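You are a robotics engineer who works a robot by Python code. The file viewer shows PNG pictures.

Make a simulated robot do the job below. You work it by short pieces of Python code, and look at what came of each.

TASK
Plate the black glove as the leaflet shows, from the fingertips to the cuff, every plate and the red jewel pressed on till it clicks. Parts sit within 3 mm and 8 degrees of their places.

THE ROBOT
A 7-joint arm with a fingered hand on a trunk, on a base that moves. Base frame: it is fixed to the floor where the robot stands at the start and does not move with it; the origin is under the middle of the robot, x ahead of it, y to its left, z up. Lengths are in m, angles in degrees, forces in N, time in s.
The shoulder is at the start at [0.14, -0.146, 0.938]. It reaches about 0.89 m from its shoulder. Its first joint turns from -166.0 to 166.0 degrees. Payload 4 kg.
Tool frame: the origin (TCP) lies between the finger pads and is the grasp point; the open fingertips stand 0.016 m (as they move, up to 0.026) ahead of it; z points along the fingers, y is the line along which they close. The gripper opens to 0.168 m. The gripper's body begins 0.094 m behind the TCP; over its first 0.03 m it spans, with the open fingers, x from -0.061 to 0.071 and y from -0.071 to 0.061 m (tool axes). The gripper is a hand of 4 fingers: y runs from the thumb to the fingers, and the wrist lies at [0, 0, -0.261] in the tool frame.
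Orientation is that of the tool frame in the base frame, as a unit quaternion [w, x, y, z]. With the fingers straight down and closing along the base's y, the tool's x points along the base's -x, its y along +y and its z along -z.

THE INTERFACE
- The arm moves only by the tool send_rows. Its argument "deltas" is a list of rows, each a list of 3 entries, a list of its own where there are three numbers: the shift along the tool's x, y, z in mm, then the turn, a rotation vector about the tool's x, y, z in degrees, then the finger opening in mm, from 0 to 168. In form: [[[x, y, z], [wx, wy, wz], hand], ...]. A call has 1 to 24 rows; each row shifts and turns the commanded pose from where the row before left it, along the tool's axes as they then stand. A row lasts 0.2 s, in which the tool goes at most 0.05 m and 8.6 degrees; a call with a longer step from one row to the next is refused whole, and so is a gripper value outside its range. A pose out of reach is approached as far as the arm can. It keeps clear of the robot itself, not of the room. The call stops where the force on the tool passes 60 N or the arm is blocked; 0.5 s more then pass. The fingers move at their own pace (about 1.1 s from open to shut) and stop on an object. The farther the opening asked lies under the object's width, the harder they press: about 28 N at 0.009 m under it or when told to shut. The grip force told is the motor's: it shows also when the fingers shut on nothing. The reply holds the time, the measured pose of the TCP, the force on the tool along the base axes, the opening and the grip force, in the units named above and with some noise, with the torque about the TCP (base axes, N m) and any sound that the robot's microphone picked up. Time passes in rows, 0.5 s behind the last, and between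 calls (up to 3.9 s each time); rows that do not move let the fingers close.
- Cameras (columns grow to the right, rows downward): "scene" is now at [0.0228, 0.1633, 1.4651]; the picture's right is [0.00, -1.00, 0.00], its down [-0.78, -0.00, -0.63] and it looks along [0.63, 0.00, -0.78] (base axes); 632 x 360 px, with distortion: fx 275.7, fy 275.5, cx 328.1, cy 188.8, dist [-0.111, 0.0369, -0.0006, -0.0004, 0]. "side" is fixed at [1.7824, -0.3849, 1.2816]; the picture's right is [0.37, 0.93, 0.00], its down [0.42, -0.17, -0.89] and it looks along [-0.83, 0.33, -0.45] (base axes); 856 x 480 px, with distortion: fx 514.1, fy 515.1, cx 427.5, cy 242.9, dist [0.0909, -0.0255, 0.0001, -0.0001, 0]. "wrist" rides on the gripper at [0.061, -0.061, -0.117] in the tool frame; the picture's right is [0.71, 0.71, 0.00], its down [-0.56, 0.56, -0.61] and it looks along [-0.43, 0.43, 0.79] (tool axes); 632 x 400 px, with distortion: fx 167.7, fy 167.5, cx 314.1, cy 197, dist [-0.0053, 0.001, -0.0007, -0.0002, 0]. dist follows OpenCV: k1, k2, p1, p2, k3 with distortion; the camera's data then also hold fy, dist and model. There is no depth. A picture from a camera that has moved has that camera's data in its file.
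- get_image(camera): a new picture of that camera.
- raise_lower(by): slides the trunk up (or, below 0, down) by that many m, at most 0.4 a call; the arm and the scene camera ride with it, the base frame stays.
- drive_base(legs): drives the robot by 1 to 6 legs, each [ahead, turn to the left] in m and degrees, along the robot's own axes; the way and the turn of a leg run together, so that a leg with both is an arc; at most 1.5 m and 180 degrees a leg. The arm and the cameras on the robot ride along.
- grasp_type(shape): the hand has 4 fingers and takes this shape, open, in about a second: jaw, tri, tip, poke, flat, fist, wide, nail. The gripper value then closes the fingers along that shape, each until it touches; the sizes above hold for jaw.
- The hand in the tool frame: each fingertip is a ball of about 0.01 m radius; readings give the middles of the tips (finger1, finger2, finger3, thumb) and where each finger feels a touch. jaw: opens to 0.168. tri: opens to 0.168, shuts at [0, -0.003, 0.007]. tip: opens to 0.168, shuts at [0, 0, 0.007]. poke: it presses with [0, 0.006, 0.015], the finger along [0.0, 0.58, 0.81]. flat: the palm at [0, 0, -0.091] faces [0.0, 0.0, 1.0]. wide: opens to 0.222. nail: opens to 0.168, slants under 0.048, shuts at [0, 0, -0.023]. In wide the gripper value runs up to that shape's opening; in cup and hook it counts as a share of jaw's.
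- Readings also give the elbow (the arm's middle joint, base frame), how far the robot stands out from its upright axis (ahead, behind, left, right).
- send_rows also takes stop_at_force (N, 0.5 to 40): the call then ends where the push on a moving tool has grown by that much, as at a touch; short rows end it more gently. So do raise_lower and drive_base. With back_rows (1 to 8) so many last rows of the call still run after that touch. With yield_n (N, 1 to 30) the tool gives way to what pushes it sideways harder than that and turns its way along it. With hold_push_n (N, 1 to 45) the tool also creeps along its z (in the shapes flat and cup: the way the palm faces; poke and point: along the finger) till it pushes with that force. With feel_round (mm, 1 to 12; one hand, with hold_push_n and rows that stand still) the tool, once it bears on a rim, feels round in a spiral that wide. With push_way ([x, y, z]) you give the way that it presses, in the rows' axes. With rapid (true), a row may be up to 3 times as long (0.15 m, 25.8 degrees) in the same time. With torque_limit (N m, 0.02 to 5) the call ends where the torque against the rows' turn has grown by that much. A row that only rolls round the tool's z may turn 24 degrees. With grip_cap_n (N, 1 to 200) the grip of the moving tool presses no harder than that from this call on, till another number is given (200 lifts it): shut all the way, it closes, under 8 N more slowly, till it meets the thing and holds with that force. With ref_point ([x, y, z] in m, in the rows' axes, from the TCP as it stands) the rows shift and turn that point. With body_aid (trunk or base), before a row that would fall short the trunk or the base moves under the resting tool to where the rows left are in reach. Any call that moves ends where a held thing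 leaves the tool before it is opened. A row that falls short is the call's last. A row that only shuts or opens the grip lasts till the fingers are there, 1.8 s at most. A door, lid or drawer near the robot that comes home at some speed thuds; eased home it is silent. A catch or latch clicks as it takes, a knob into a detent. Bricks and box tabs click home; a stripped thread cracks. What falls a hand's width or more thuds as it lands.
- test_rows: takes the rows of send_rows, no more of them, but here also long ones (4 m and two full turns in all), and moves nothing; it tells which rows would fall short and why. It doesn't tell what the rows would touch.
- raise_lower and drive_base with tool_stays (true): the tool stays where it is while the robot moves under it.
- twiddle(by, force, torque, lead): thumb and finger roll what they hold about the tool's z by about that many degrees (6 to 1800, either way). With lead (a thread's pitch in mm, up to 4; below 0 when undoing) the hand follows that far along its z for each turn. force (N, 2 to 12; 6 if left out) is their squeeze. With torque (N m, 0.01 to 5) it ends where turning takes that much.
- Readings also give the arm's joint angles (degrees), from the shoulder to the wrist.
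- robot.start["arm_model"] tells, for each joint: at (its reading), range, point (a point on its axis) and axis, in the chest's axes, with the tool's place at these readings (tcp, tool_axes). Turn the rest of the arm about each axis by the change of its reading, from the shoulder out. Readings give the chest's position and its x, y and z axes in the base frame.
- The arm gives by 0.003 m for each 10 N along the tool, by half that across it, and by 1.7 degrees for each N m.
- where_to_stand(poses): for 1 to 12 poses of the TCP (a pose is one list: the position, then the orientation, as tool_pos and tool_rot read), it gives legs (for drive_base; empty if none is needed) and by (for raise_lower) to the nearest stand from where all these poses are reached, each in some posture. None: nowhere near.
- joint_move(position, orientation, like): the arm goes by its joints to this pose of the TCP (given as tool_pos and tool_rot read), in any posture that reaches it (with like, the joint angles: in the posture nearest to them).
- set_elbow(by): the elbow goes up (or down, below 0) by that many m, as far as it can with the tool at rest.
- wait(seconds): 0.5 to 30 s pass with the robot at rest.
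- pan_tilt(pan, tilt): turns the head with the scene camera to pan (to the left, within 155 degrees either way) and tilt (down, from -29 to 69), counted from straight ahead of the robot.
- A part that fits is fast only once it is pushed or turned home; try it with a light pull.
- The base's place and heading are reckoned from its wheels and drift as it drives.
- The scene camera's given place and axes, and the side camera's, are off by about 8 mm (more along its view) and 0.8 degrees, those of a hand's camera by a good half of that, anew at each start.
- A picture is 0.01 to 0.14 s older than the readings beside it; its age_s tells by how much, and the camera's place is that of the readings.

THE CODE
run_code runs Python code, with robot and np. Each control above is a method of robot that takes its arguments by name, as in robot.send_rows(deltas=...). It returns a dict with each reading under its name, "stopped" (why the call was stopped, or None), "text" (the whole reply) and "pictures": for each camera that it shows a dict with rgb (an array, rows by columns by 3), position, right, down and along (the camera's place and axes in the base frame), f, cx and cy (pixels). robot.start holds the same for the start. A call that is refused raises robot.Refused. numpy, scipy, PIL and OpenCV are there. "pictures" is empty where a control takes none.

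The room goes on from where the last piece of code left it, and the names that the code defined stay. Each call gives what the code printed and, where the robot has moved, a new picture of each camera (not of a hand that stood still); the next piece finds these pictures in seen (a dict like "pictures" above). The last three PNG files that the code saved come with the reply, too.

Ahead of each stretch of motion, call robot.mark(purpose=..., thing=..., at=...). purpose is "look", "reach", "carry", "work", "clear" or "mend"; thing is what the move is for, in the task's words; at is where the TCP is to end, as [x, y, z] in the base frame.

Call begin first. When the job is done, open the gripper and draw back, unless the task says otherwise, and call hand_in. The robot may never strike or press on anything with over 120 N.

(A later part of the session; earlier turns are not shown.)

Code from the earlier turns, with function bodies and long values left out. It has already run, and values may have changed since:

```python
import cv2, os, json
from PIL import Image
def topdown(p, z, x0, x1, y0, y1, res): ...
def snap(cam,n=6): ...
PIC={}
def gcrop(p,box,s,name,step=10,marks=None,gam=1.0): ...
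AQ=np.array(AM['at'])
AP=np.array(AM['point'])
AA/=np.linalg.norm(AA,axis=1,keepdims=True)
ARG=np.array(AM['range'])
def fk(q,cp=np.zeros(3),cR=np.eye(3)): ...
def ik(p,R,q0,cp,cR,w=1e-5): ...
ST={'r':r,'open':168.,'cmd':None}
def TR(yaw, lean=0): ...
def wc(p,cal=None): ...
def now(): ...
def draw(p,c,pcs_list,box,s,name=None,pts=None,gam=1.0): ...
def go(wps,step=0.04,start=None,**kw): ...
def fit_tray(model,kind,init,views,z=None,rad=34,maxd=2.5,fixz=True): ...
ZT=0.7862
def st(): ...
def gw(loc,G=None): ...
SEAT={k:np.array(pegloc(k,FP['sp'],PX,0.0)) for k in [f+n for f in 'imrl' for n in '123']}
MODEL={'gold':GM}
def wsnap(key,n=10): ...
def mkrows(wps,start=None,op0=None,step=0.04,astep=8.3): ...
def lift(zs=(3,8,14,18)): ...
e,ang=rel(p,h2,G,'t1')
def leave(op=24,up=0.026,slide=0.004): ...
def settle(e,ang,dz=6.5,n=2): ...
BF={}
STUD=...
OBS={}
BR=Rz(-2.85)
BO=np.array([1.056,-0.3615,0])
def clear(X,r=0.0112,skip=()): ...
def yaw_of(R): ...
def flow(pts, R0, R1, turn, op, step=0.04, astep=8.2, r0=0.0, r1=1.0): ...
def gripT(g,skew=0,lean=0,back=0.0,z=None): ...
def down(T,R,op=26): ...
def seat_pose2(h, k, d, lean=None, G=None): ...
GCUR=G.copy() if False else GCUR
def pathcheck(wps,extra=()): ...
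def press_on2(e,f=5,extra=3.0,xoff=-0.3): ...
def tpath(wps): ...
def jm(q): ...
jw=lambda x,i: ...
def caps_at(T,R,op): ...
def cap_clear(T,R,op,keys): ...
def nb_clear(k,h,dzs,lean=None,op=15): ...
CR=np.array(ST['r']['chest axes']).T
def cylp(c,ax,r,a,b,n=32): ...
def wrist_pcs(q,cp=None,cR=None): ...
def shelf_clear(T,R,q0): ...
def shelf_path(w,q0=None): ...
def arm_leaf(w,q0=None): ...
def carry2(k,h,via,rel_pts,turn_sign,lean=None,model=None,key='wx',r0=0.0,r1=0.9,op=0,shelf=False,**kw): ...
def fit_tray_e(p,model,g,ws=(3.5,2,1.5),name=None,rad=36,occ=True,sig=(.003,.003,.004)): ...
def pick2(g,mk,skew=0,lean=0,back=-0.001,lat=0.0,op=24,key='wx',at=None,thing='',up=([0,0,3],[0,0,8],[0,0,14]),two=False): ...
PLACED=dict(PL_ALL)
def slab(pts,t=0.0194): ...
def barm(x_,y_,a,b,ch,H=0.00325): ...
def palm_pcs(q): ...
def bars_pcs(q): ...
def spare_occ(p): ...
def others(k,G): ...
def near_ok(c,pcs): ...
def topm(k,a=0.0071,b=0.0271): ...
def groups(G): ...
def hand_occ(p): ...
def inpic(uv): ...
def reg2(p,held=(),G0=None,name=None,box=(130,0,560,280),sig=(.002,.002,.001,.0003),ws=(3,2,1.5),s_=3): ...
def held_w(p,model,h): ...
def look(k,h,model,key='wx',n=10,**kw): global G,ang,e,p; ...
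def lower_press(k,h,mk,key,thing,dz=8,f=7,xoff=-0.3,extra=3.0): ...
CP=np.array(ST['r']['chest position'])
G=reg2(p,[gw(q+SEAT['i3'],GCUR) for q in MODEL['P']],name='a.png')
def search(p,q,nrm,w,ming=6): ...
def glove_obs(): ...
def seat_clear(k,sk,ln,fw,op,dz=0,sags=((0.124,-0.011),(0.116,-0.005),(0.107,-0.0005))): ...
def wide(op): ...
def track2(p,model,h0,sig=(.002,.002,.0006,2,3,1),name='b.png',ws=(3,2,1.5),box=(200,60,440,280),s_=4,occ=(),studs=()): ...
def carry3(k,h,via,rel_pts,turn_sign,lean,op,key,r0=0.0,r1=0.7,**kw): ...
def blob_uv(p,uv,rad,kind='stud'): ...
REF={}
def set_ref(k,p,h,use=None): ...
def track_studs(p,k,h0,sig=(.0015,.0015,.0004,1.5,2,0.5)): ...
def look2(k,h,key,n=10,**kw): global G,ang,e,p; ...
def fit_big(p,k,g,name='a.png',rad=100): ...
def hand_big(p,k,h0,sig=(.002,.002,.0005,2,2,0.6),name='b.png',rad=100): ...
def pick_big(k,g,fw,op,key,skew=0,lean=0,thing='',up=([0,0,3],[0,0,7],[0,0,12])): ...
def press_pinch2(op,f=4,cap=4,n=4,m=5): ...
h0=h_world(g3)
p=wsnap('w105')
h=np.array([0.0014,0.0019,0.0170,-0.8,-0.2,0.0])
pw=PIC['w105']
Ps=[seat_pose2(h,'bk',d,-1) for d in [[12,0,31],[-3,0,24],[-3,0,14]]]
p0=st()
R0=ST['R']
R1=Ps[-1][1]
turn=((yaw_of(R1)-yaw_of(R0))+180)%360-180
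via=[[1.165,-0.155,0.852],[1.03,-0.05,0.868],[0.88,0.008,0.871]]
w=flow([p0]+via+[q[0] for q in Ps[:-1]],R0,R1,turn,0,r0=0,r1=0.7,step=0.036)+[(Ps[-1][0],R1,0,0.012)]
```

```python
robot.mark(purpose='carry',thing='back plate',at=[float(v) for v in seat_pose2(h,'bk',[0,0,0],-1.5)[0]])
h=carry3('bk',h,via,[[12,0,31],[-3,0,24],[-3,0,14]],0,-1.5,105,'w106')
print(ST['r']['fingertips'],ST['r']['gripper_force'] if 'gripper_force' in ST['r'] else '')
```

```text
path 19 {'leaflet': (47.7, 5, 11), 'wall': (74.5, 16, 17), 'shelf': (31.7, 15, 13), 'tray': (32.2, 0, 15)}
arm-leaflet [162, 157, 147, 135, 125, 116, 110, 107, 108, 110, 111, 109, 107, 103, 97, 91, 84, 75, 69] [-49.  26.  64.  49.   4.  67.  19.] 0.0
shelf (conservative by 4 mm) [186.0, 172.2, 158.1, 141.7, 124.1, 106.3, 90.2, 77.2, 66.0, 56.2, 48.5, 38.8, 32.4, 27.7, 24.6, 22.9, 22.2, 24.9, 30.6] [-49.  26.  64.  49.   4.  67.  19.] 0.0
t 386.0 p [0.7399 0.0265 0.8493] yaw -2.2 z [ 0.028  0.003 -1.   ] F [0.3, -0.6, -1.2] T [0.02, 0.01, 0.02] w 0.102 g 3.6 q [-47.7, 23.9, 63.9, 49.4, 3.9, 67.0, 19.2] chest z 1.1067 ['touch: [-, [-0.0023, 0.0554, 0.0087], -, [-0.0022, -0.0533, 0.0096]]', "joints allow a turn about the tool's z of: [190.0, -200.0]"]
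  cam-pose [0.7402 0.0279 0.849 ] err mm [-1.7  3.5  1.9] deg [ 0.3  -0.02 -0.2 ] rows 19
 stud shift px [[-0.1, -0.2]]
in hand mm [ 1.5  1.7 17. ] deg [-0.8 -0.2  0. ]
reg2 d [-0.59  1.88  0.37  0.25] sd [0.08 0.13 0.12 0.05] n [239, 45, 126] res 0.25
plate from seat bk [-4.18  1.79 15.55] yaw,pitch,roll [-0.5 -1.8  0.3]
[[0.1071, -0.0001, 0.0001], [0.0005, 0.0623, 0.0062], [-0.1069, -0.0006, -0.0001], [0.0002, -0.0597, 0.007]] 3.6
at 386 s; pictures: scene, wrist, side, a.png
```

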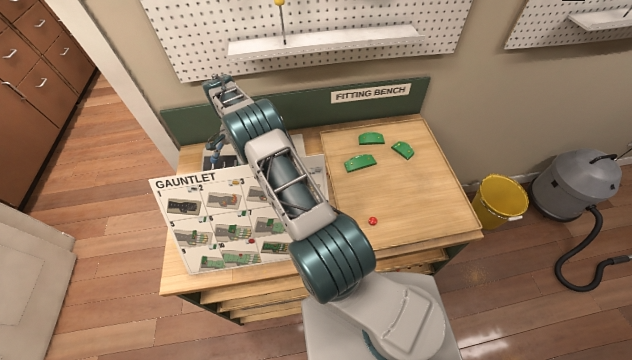

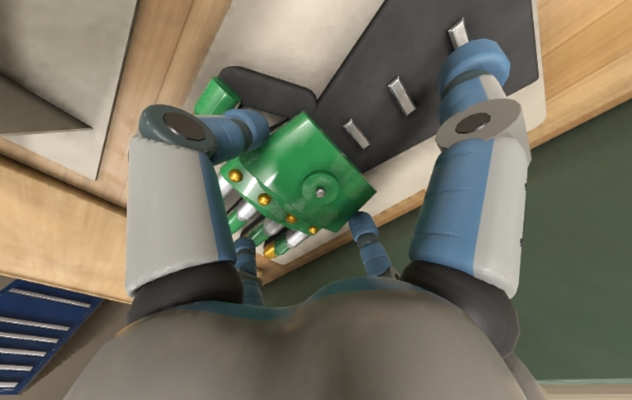

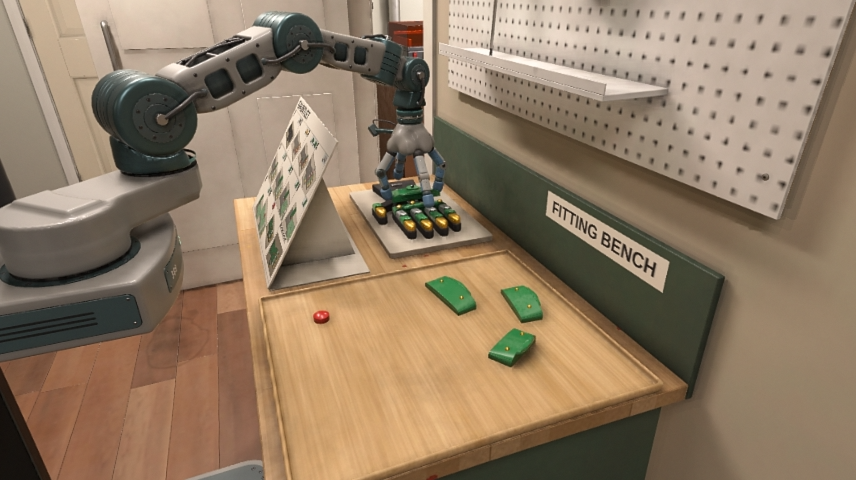

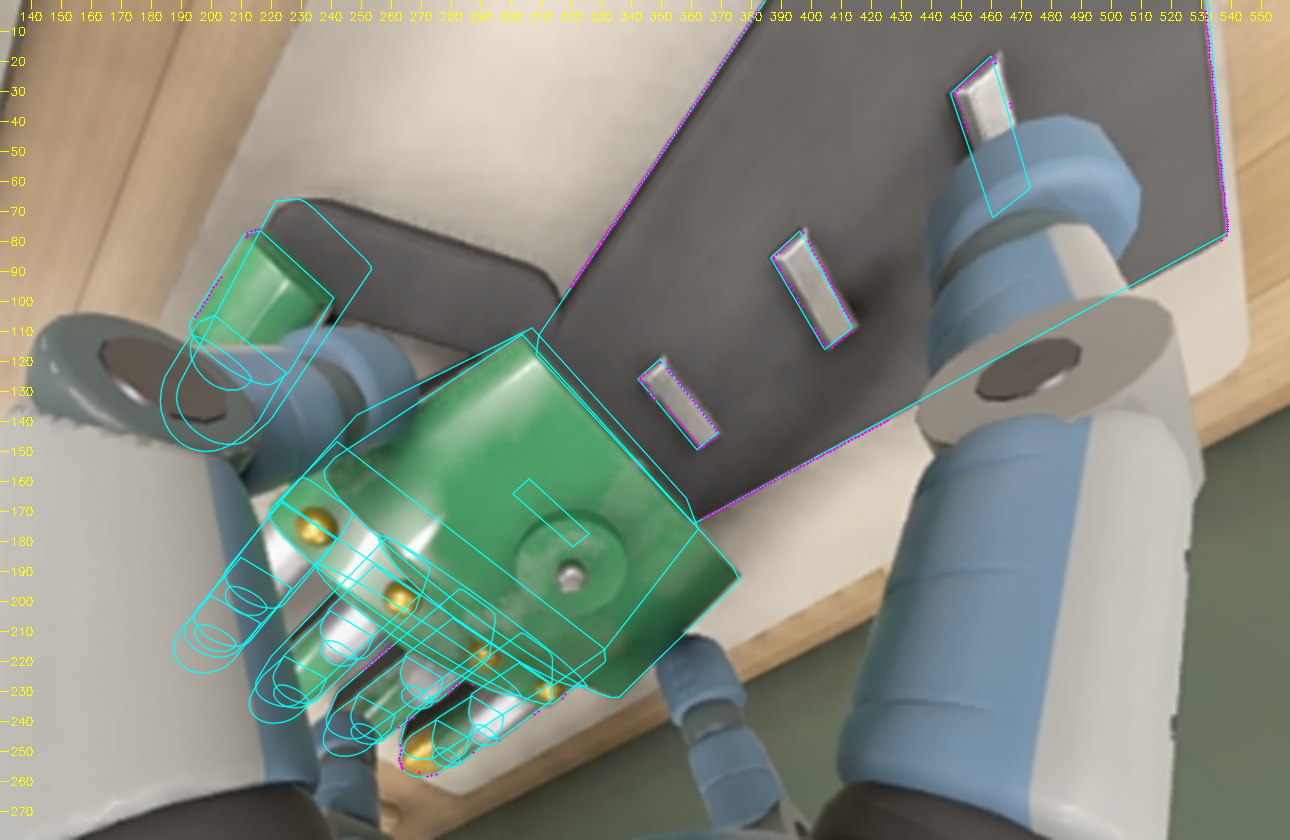

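```python
r=settle(e-np.array([-0.0015,0,0]),ang,dz=7)
h=look2('bk',h,'w107')
print(ST['r']['fingertips'])
```

```text
t 386.9 p [0.7423 0.0245 0.8402] yaw -1.5 z [ 0.026  0.002 -1.   ] F [0.7, 0.1, -0.5] T [0.03, 0.01, 0.03] w 0.102 g 4.4 q [-48.2, 25.0, 63.9, 51.3, 3.6, 65.1, 18.6] chest z 1.1067 ['touch: [-, [-0.0021, 0.0553, 0.0094], -, [-0.0015, -0.0538, 0.009]]', "joints allow a turn about the tool's z of: [200.0, -200.0]"]
 stud shift px [[-0.1, -0.2]]
in hand mm [ 1.5  1.7 17. ] deg [-0.8 -0.3  0. ]
reg2 d [-0.57  1.48  0.23  0.3 ] sd [0.09 0.11 0.11 0.05] n [237, 57, 124] res 0.27
plate from seat bk [-0.92 -0.61  6.92] yaw,pitch,roll [-0.  -1.8  0.2]
[[0.1071, -0.0001, 0.0001], [0.0005, 0.0623, 0.0062], [-0.1069, -0.0006, -0.0001], [0.0002, -0.0597, 0.007]]
at 387 s; pictures: scene, wrist, side, a.png
```

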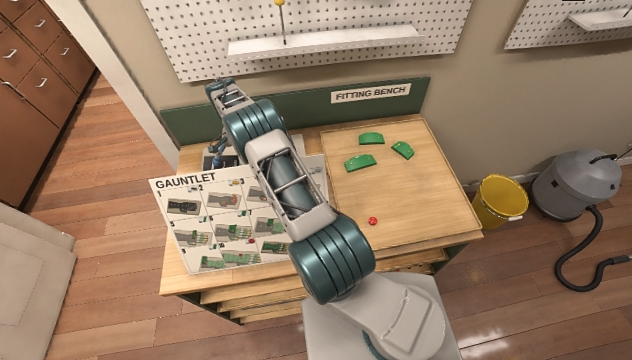

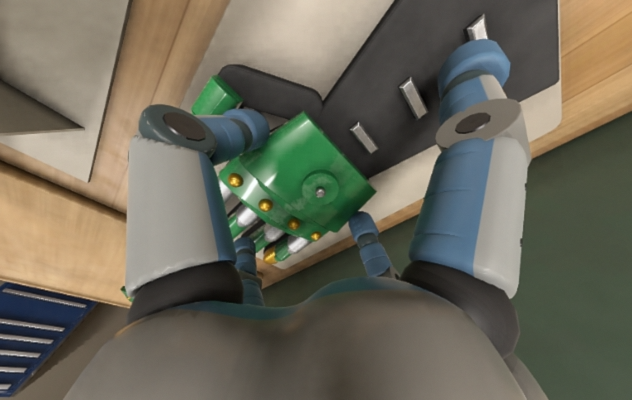

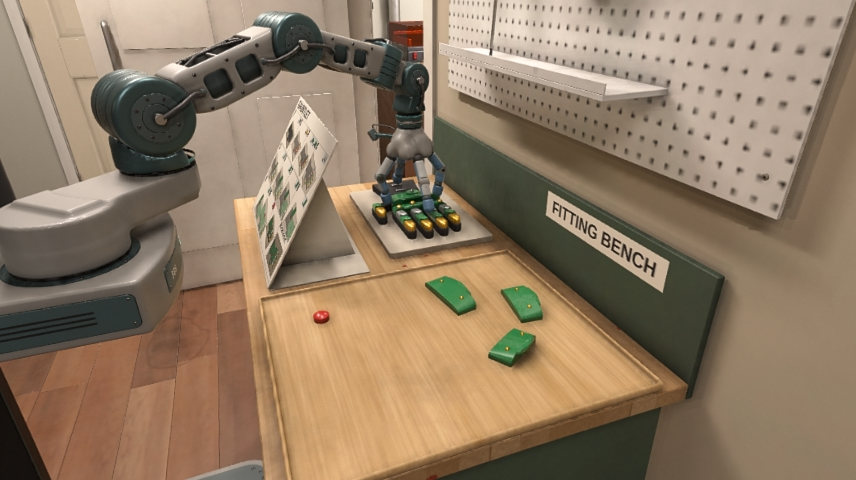

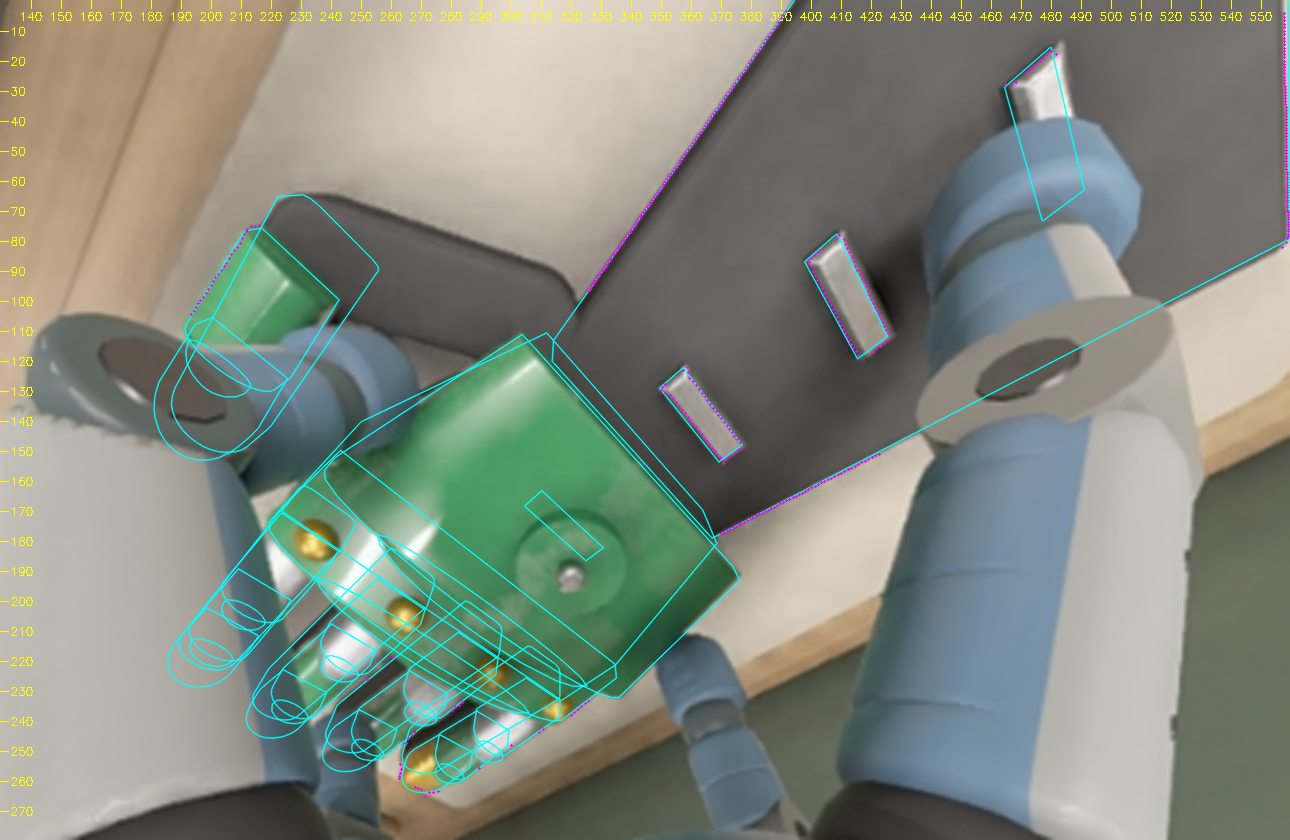

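```python
robot.mark(purpose='work',thing='back plate',at=[float(v) for v in st()-[0,0,0.008]])
r=press_on2(e,f=9,extra=3.5,xoff=-0.2)
print(r['text'])
h=look2('bk',h,'w108')
```

```text
t 390.1 p [0.7441 0.0234 0.8334] yaw -1.5 z [ 0.026  0.004 -1.   ] F [1.3, 1.3, 2.3] T [-0.02, -0.01, -0.05] w 0.1014 g 4.0 q [-48.1, 24.8, 64.4, 51.6, 3.5, 64.2, 18.7] chest z 1.1067 ['touch: [-, [-0.0021, 0.0567, 0.009], -, [-0.0015, -0.0522, 0.0092]]', "joints allow a turn about the tool's z of: [190.0, -200.0]", 'heard: snap', "stopped in row 12: the force on the tool changed by as much as was asked; the commanded pose now lies on the row's line, as far along as the tool got"]
SNAP [[0.1071, -0.0001, 0.0001], [0.0005, 0.0623, 0.0062], [-0.1069, -0.0006, -0.0001], [-0.0002, -0.0596, 0.006]]
time_s: 390.1
tool_pos: [0.7441, 0.0234, 0.8334]
tool_rot: [0.013, 0.013, 1.0, 0.002]
contact_force: [1.3, 1.3, 2.3]
ft_torque: [-0.02, -0.01, -0.05]
grip_width: 0.1014
gripper_force: 4.0
shape: tip
fingertips: [[0.1071, -0.0001, 0.0001], [0.0005, 0.0623, 0.0062], [-0.1069, -0.0006, -0.0001], [-0.0002, -0.0596, 0.006]]
touch: [-, [-0.0021, 0.0567, 0.009], -, [-0.0015, -0.0522, 0.0092]]
joint angles: [-48.1, 24.8, 64.4, 51.6, 3.5, 64.2, 18.7]
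elbow: [0.8264, -0.2355, 1.1866]
joints allow a turn about the tool's z of: [190.0, -200.0]
trunk travel left (down, up): [-0.591, -0.001]
robot x, y, heading: [1.0286, -0.6508, 87.1]
stands out: [0.75, 0.255, 0.44, 0.267]
chest position: [1.0287, -0.6491, 1.1067]
chest axes: [[0.053, 0.9986, 0.0], [-0.9986, 0.053, -0.0001], [-0.0001, 0.0, 1.0]]
head pan, tilt: [-10.0, 56.1]
heard: snap
stopped in row 12: the force on the tool changed by as much as was asked; the commanded pose now lies on the row's line, as far along as the tool got
 stud shift px [[-0.5, 1.9]]
in hand mm [ 0.2  2.9 16.9] deg [-0.8  0.6 -0. ]
reg2 d [-0.38  0.86  0.15  0.35] sd [0.09 0.11 0.1  0.04] n [242, 53, 110] res 0.19
plate from seat bk [1.34 0.36 0.31] yaw,pitch,roll [-0.1 -0.9  0.3]
at 390 s; pictures: scene, wrist, side, a.png
```

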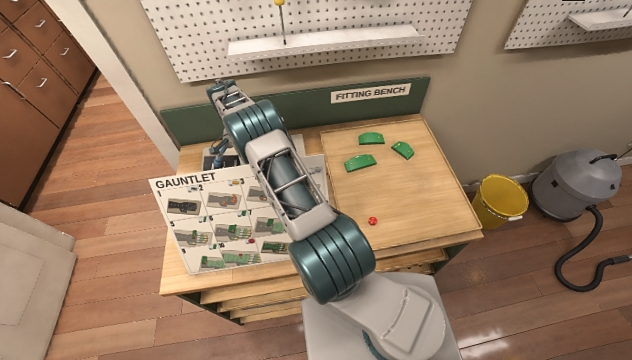

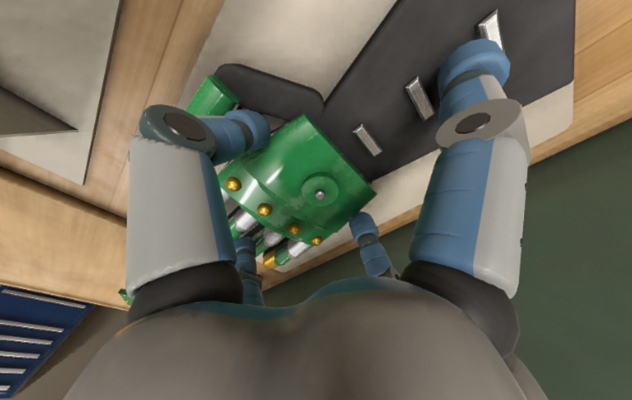

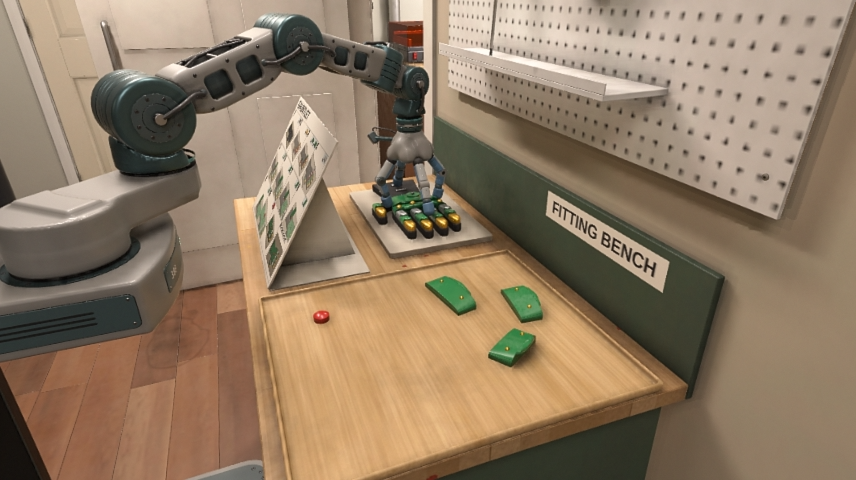

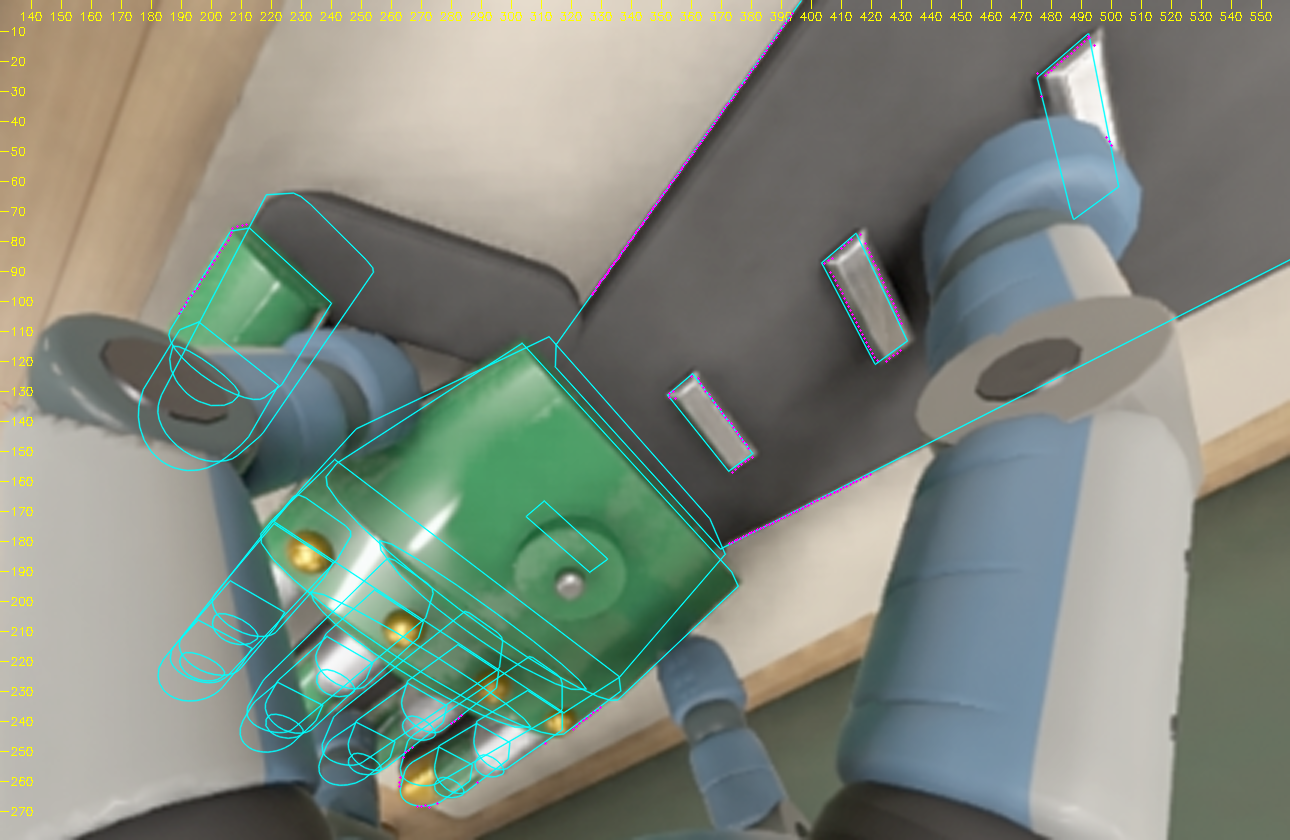

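```python
print(GCUR,G)
G_bk=G.copy()
PLACED['bk']='bk';glove_obs()
for k,op in (('c1',76),('c2',92),('c3',108)):
    for ln in (-2,-4,-6,-7): print(k,ln,seat_clear(k,0,ln,0.0015,op,dz=-0.0017))
print(CP,CR,BO,BR)
```

```text
[ 0.8186  0.0052  0.816  -2.69  ] [ 0.8182  0.0061  0.8161 -2.3399]
c1 -2 ([[(5.2, 'Pkn'), (-4.4, 'Pkn'), (-11.6, 'Pkn')], [(14.5, 'glove'), (6.8, 'glove'), (2.5, 'glove')]], {})
c1 -4 ([[(8.2, 'Pkn'), (-1.1, 'Pkn'), (-7.8, 'Pkn')], [(10.8, 'glove'), (2.8, 'glove'), (-1.3, 'glove')]], {})
c1 -6 ([[(11.4, 'Pkn'), (2.4, 'Pkn'), (-4.1, 'Pkn')], [(7.3, 'glove'), (-1.2, 'glove'), (-5.0, 'glove')]], {})
c1 -7 ([[(13.1, 'Pkn'), (4.2, 'Pkn'), (-2.2, 'Pkn')], [(5.6, 'glove'), (-3.2, 'glove'), (-6.9, 'glove')]], {})
c2 -2 ([[(1.2, 'Pbk'), (-6.5, 'Pbk'), (-10.0, 'Pbk')], [(43.1, 'glove'), (33.3, 'glove'), (23.2, 'glove')]], {})
c2 -4 ([[(5.1, 'Pbk'), (-2.6, 'Pbk'), (-6.4, 'Pbk')], [(41.7, 'glove'), (32.0, 'glove'), (22.0, 'glove')]], {})
c2 -6 ([[(8.9, 'Pbk'), (1.4, 'Pbk'), (-2.7, 'Pbk')], [(39.6, 'bench'), (30.9, 'glove'), (21.0, 'glove')]], {})
c2 -7 ([[(10.9, 'Pbk'), (3.4, 'Pbk'), (-0.8, 'Pbk')], [(37.5, 'bench'), (30.5, 'glove'), (20.6, 'glove')]], {})
c3 -2 ([[(-4.5, 'Pbk'), (-5.8, 'Pbk'), (-6.2, 'Pbk')], [(48.4, 'bench'), (42.6, 'bench'), (38.5, 'bench')]], {})
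c3 -4 ([[(-0.2, 'Pbk'), (-3.0, 'Pbk'), (-4.3, 'Pbk')], [(44.0, 'bench'), (38.6, 'bench'), (34.7, 'bench')]], {})
c3 -6 ([[(4.1, 'Pbk'), (0.2, 'Pbk'), (-1.2, 'Pbk')], [(39.6, 'bench'), (34.5, 'bench'), (31.0, 'bench')]], {})
c3 -7 ([[(6.2, 'Pbk'), (2.0, 'Pbk'), (0.5, 'Pbk')], [(37.5, 'bench'), (32.5, 'bench'), (29.1, 'bench')]], {})
[ 1.0284 -0.6483  1.106 ] [[ 0.0531 -0.9986  0.0002]
 [ 0.9986  0.0531 -0.0005]
 [ 0.0005  0.0002  1.    ]] [ 1.056  -0.3615  0.    ] [[ 0.9988  0.0497  0.    ]
 [-0.0497  0.9988 -0.    ]
 [-0.      0.      1.    ]]
at 390 s; pictures: none, as the robot has not moved
```

```python
LN={'c1':-4.5,'c2':-6.5,'c3':-6.5}
SEAT['J']=SEAT['bk']+[0,0,0.0205]
def tgt():
    o={}
    for k in ('c1','c2','c3'):
        o['pick'+k]=gripT(BF[k][:3],0,LN[k],back=-0.0015)
        o['seat'+k]=gripT(np.r_[gw(SEAT[k],GCUR)[:2],GCUR[3]],0,LN[k],back=-0.0015,z=GCUR[2]+0.016)
    o['pickJ']=(np.array([1.0903,-0.278,0.80]),TR(60))
    o['seatJ']=(gw(SEAT['J'],GCUR)+[0,0,0.013],TR(0))
    return o
for du,dv in ((-0.10,0),(-0.12,0),(-0.12,-0.01),(-0.14,-0.01),(-0.15,-0.015)):
    cp=CP+BR@[du,dv,0];ax=fk(ST['r']['joint angles'],cp,CR)[2][0]
    out={}
    for k,(T,R) in tgt().items():
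        W=T+R@[0,0,-0.261];out[k]=round(float(np.linalg.norm((W-ax)[:2])),3)
    print(du,dv,ax.round(3),out)
cp=CP+BR@[-0.125,-0.005,0]
for k,(T,R) in tgt().items():
    q0=np.array([-48,25,64,52,3,64,18.]) if 'seat' in k else np.array([-43,84,38,106,0,36,-33.])
    q,e_=ik(T,R,q0,cp,CR);print(k,q.round(0),round(e_,4))
print(AP.round(3),AA.round(2),AQ,ARG)
ps=snap('scene',8);PIC['s_bk']=ps
Image.fromarray(gcrop(ps,(130,200,500,360),4,None,10,gam=0.6)).save('a.png')
```

```text
-0.1 0 [ 0.932 -0.583  0.946] {'pickc1': 0.641, 'seatc1': 0.664, 'pickc2': 0.653, 'seatc2': 0.686, 'pickc3': 0.536, 'seatc3': 0.705, 'pickJ': 0.344, 'seatJ': 0.638}
-0.12 0 [ 0.912 -0.582  0.946] {'pickc1': 0.651, 'seatc1': 0.656, 'pickc2': 0.661, 'seatc2': 0.676, 'pickc3': 0.542, 'seatc3': 0.695, 'pickJ': 0.353, 'seatJ': 0.631}
-0.12 -0.01 [ 0.911 -0.592  0.946] {'pickc1': 0.66, 'seatc1': 0.665, 'pickc2': 0.67, 'seatc2': 0.685, 'pickc3': 0.552, 'seatc3': 0.704, 'pickJ': 0.362, 'seatJ': 0.641}
-0.14 -0.01 [ 0.891 -0.591  0.946] {'pickc1': 0.67, 'seatc1': 0.657, 'pickc2': 0.677, 'seatc2': 0.676, 'pickc3': 0.559, 'seatc3': 0.694, 'pickJ': 0.371, 'seatJ': 0.635}
-0.15 -0.015 [ 0.881 -0.596  0.946] {'pickc1': 0.679, 'seatc1': 0.658, 'pickc2': 0.686, 'seatc2': 0.677, 'pickc3': 0.567, 'seatc3': 0.694, 'pickJ': 0.381, 'seatJ': 0.637}
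pickc1 [  0.  39.  67.  53.   3.  56. -74.] 0.0
seatc1 [-47.  30.  60.  60.   9.  61.   9.] 0.0
pickc2 [  -5.   35.   68.   51.   -4.   55. -109.] 0.0
seatc2 [-45.  21.  65.  52.  14.  65.  10.] 0.0
pickc3 [ -28.   64.   51.   84.   -6.   40. -133.] 0.0
seatc3 [-42.  13.  70.  42.  17.  71.  12.] 0.0
pickJ [ -46.  101.   36.  115.    0.   28. -118.] 0.0
seatJ [-47.  39.  54.  67.   0.  58.   5.] 0.0
[[ 0.06   0.    -0.16 ]
 [ 0.14  -0.145 -0.08 ]
 [ 0.14  -0.145  0.   ]
 [ 0.143 -0.148  0.265]
 [ 0.311 -0.277  0.301]
 [ 0.379 -0.308  0.301]
 [ 0.379 -0.308  0.231]] [[ 0.    0.   -1.  ]
 [ 0.    0.   -1.  ]
 [ 0.61  0.79  0.  ]
 [ 0.61  0.79  0.  ]
 [-0.    0.   -1.  ]
 [ 0.41  0.91  0.  ]
 [ 0.    0.   -1.  ]] [  61.22  -23.66   -7.     97.01  -13.04   89.99 -114.51] [[-164.  164.]
 [-135.  135.]
 [ -84.  118.]
 [   2.  147.]
 [ -84.   84.]
 [-115.  115.]
 [-172.  172.]]
at 390 s; pictures: a.png
```

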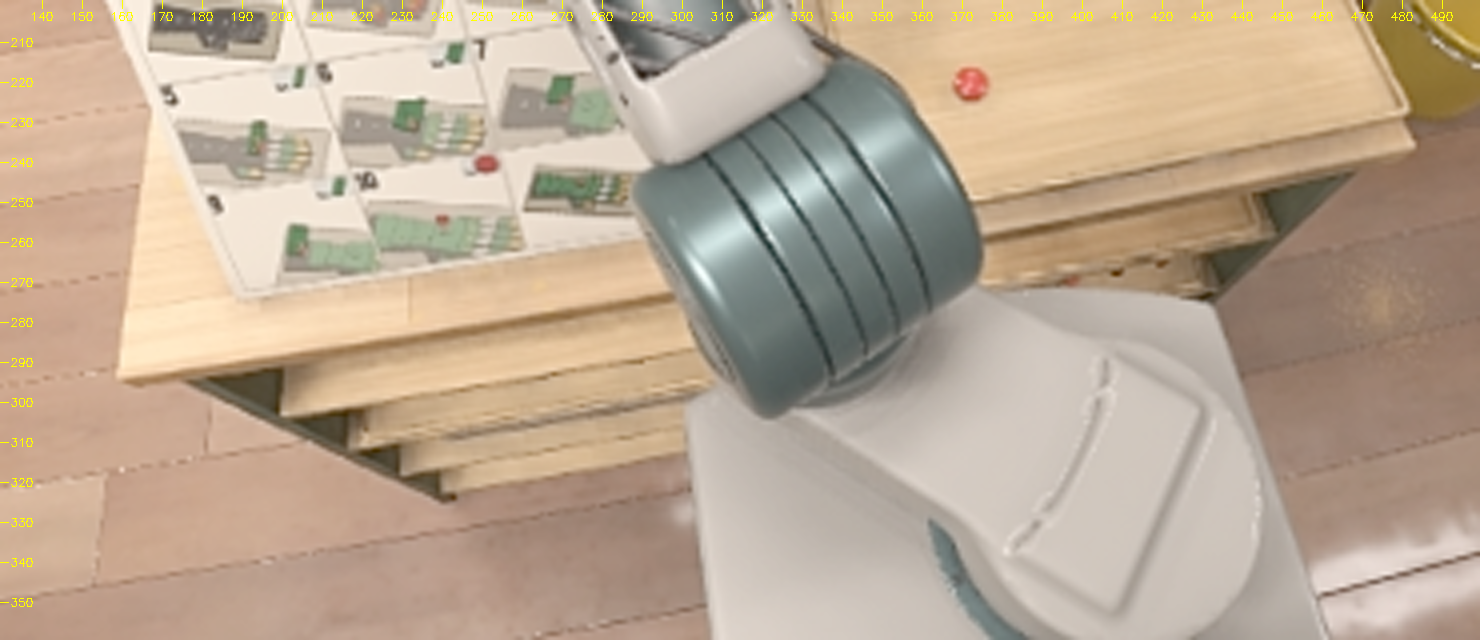

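```python
w0=leave(108,0.030,0.003)
R0=ST['R'];R1=TR(BF['c1'][2],LN['c1']);turn=yaw_of(R1)-yaw_of(R0)
HOV=np.array([1.15,-0.19,0.875])
w1=flow([w0[-1][0],[0.80,0.018,0.873],[0.92,-0.005,0.875],[1.06,-0.08,0.875],HOV],R0,R1,turn,95,r0=0.4,r1=1.0,step=0.04)
w1=[(x[0],x[1],108 if i<1 else 95,x[3]) for i,x in enumerate(w1)]
w=w0+w1
ok=pathcheck(w,wide(108))>1 and arm_leaf(w)>10 and shelf_path(w)>0
print(ok,len(mkrows(w,start=now())[0]))
if ok:
    robot.mark(purpose='clear',thing='back plate',at=HOV.tolist())
    r=go(w)
    PIC['s_before']=snap('scene',10);PIC['side_before']=snap('side',6);pw=wsnap('w109')
```

```text
path 19 {'leaflet': (29.7, 13, 11), 'wall': (74.7, 0, 17), 'shelf': (33.4, 5, 13)}
arm-leaflet [65, 66, 69, 82, 91, 99, 105, 110, 113, 115, 114, 111, 108, 109, 112, 117, 124, 133, 142] [-45.  81.  22. 119.   2.  35. -68.] 0.0
shelf (conservative by 4 mm) [40.3, 39.3, 35.6, 23.4, 23.2, 24.4, 28.0, 33.2, 40.4, 50.0, 59.5, 72.5, 88.8, 107.0, 127.0, 149.2, 172.1, 194.1, 213.8] [-47.  82.  23. 118.   2.  35. -68.] 0.0
True 19
t 394.9 p [ 1.15   -0.1899  0.8754] yaw 28.6 z [ 0.068  0.034 -0.997] F [0.6, -0.1, -0.2] T [0.01, 0.02, 0.02] w 0.0941 g 0.0 q [-43.1, 77.8, 21.2, 120.5, 2.3, 34.3, -67.8] chest z 1.1062 ["joints allow a turn about the tool's z of: [240.0, -100.0]"]
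  cam-pose [ 1.1504 -0.1904  0.8746] err mm [ 0.4 -0.4 -0.4] deg [-0.25  0.08 -0.23] rows 19
at 395 s; pictures: scene, wrist, side
```

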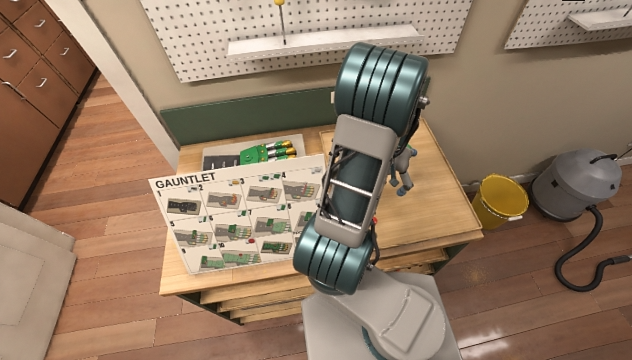

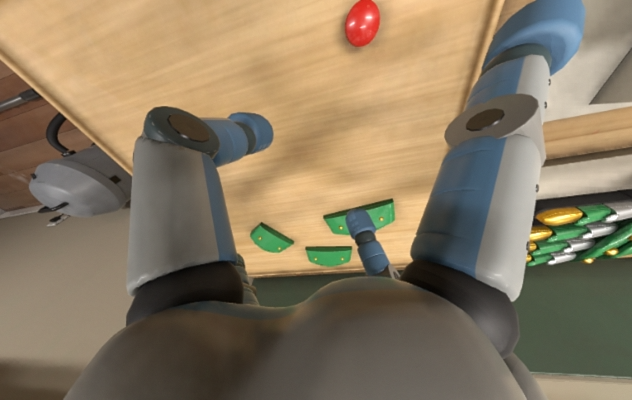

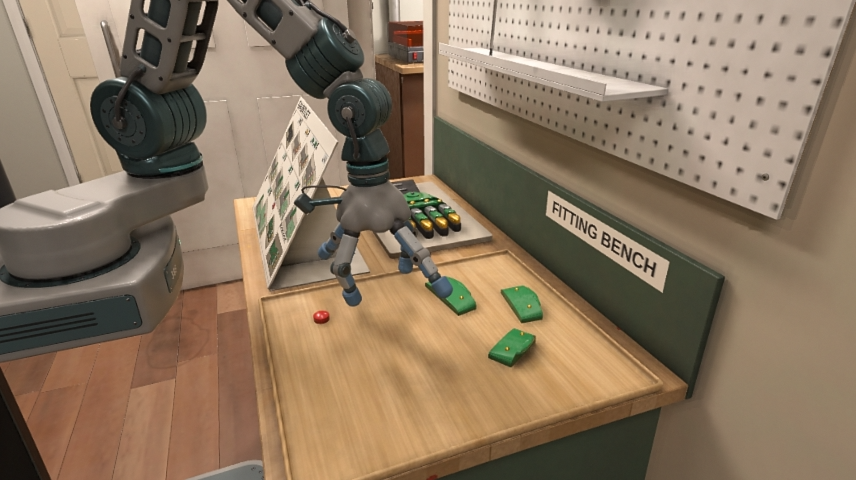

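```python
B0=ST['r']['robot x, y, heading'];print(B0)
robot.mark(purpose='reach',thing='first cuff plate',at=HOV.tolist())
r=robot.drive_base(legs=[[-0.03,0],[-0.2215,-47],[0,75],[0.205,-28]],tool_stays=True)
ST['r']=r;print(r['text'])
PIC['s_after']=snap('scene',10);pw=wsnap('w110')
```

```text
[1.0286, -0.6508, 87.1]
time_s: 418.1
tool_pos: [1.1587, -0.1925, 0.8756]
tool_rot: [0.039, -0.245, 0.969, 0.009]
contact_force: [-0.5, -0.5, 0.8]
ft_torque: [0.03, -0.03, 0.0]
grip_width: 0.0941
gripper_force: 0.1
shape: tip
fingertips: [[0.1236, -0.0002, -0.0114], [0.0, 0.0568, 0.0067], [-0.1242, -0.0004, -0.0128], [0.0002, -0.057, 0.0064]]
joint angles: [-38.9, 82.9, 37.8, 92.4, 1.5, 45.3, -79.0]
elbow: [0.9562, -0.3555, 1.2908]
trunk travel left (down, up): [-0.591, -0.001]
robot x, y, heading: [0.8985, -0.6814, 84.4]
stands out: [0.593, 0.255, 0.267, 0.332]
chest position: [0.8962, -0.681, 1.1071]
chest axes: [[0.0981, 0.9952, 0.0001], [-0.9952, 0.0981, -0.0001], [-0.0001, -0.0001, 1.0]]
head pan, tilt: [-10.0, 56.1]
at 418 s; pictures: scene, wrist, side
```

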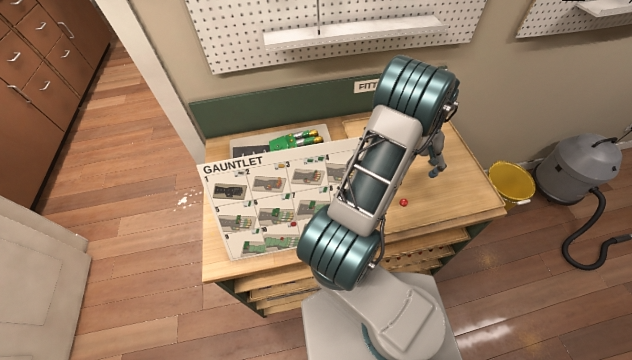

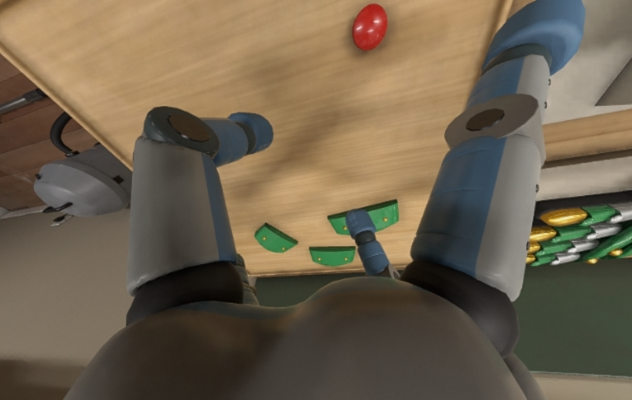

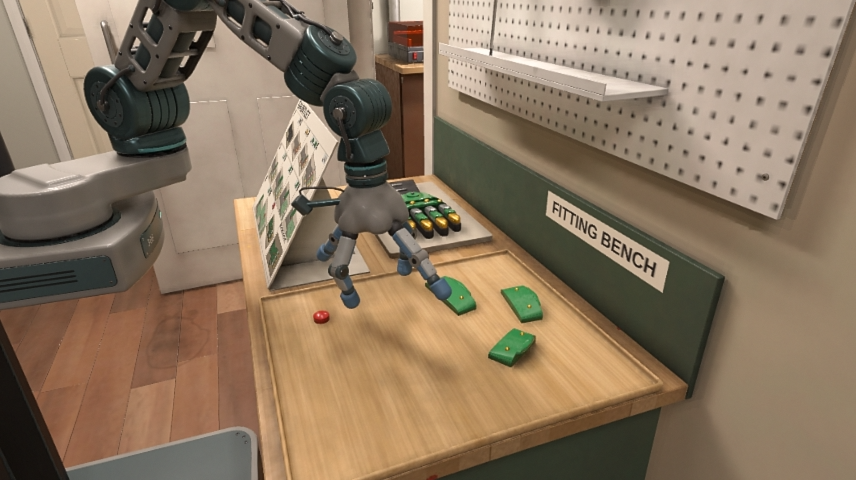

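```python
def drift(pa,pb,ca,cb,maskf,name='a.png',z=ZT,box=(0.98,1.43,-0.38,0.14),res=0.001):
    # new = Rz(th)@(old-C)+C+d
    A=topdown(ca,z,*box,res);Bm=topdown(cb,z,*box,res)
    Image.fromarray(np.hstack([A,Bm])).resize((2*2*A.shape[1],2*A.shape[0])).save(name)
ca,cb=wc(PIC['w109']),wc(PIC['w110'])
drift(None,None,ca,cb,None)
ga=cv2.cvtColor(PIC['w109']['rgb'],cv2.COLOR_RGB2GRAY);gb=cv2.cvtColor(PIC['w110']['rgb'],cv2.COLOR_RGB2GRAY)
for nm,c_ in (('before',ca),('after',cb)):
    print(nm)
    for k in ('c1','c2','c3'):
        try: g,im=fit_tray(MODEL[k],'green',BF[k][:3],[c_],rad=48)
        except Exception as ex: print(k,ex)
    g,im=fit_tray(MODEL['J'],'red',[1.0903,-0.278,0],[c_],rad=40)
print({k:BF[k][:3] for k in ('c1','c2','c3')})
```

```text
before
fit [ 1.2894 -0.0286 28.2498] med res 0.07
fit [ 1.1931  0.0481 80.3774] med res 0.11
fit [ 1.119  -0.0522 97.9019] med res 0.15
fit [ 1.0927 -0.2765  0.5854] med res 0.11
after
fit [ 1.2927 -0.0286 28.2435] med res 0.1
fit [ 1.1968  0.0482 80.7947] med res 0.11
fit [ 1.1227 -0.0518 98.0575] med res 0.17
fit [ 1.0958 -0.2759  0.1646] med res 0.07
{'c1': array([ 1.2877, -0.0298, 28.8931]), 'c2': array([ 1.1912,  0.0469, 79.5965]), 'c3': array([ 1.1181, -0.0537, 97.4305])}
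at 418 s; pictures: a.png
```

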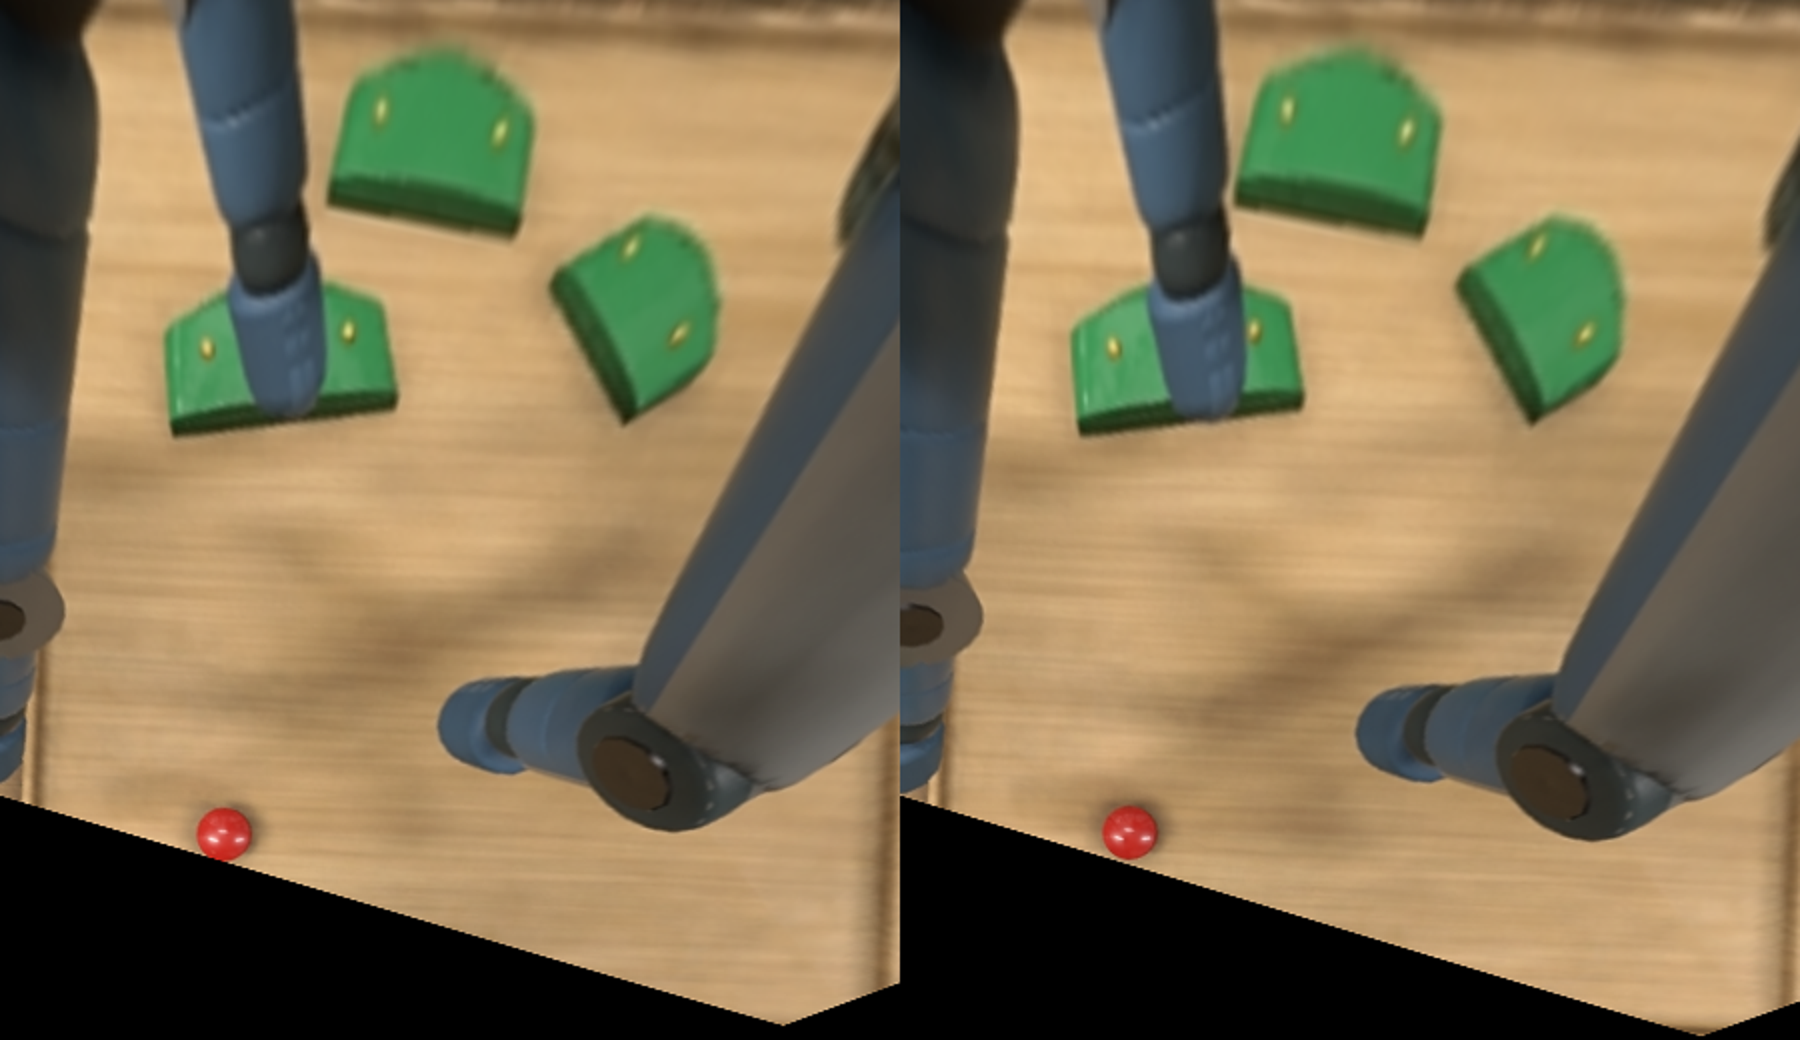

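```python
r=robot.drive_base(legs=[[0.030,2.5]])
ST['r']=r;print(r['text'])
PIC['s_after']=snap('scene',10);pw=wsnap('w111');cb=wc(pw)
FA={}
for k in ('c1','c2','c3'):
    FA[k]=[fit_tray(MODEL[k],'green',BF[k][:3]+[0.004,0.001,0],[c_],rad=48)[0] for c_ in (ca,cb)]
FA['J']=[fit_tray(MODEL['J'],'red',[1.093,-0.2765,0],[c_],rad=40)[0] for c_ in (ca,cb)]
```

```text
time_s: 419.4
tool_pos: [1.1426, -0.1532, 0.8759]
tool_rot: [0.039, -0.264, 0.964, 0.009]
contact_force: [0.5, -0.2, -0.4]
ft_torque: [-0.01, 0.02, 0.0]
grip_width: 0.094
gripper_force: 0.0
shape: tip
fingertips: [[0.1236, -0.0002, -0.0114], [0.0, 0.0568, 0.0067], [-0.1242, -0.0004, -0.0128], [0.0002, -0.057, 0.0064]]
joint angles: [-38.8, 82.9, 37.8, 92.4, 1.5, 45.4, -79.0]
elbow: [0.9451, -0.3277, 1.2909]
trunk travel left (down, up): [-0.591, -0.001]
robot x, y, heading: [0.8987, -0.6494, 86.7]
stands out: [0.593, 0.255, 0.267, 0.332]
chest position: [0.8986, -0.6503, 1.1065]
chest axes: [[0.0576, 0.9983, 0.0002], [-0.9983, 0.0576, 0.0], [0.0, -0.0002, 1.0]]
head pan, tilt: [-10.0, 56.1]
fit [ 1.2894 -0.0286 28.2047] med res 0.07
fit [ 1.2929 -0.0298 28.7797] med res 0.13
fit [ 1.1931  0.0481 80.3774] med res 0.11
fit [ 1.1971  0.0471 79.0212] med res 0.14
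fit [ 1.119  -0.0522 97.9019] med res 0.15
fit [ 1.1227 -0.0532 96.8225] med res 0.21
fit [ 1.0927 -0.2765  2.8416] med res 0.12
Traceback (most recent call last):
  File "code180", line 7, in <module>
    FA['J']=[fit_tray(MODEL['J'],'red',[1.093,-0.2765,0],[c_],rad=40)[0] for c_ in (ca,cb)]
             ~~~~~~~~^^^^^^^^^^^^^^^^^^^^^^^^^^^^^^^^^^^^^^^^^^^^^^^^
  File "code31", line 6, in fit_tray
    pts=[contour(c,kind,proj(c,[x[0],x[1],z+0.006])[0],rad) for c in views]
         ~~~~~~~^^^^^^^^^^^^^^^^^^^^^^^^^^^^^^^^^^^^^^^^^^^
  File "code39", line 13, in contour
    q=_contour(p,kind,uv,rad,up,close)
  File "code25", line 15, in contour
    c=max(cs,key=lambda c:cv2.pointPolygonTest(c,c0,True))[:,0].astype(float)
      ~~~^^^^^^^^^^^^^^^^^^^^^^^^^^^^^^^^^^^^^^^^^^^^^^^^^
ValueError: max() iterable argument is empty
at 419 s; pictures: scene, wrist, side
```

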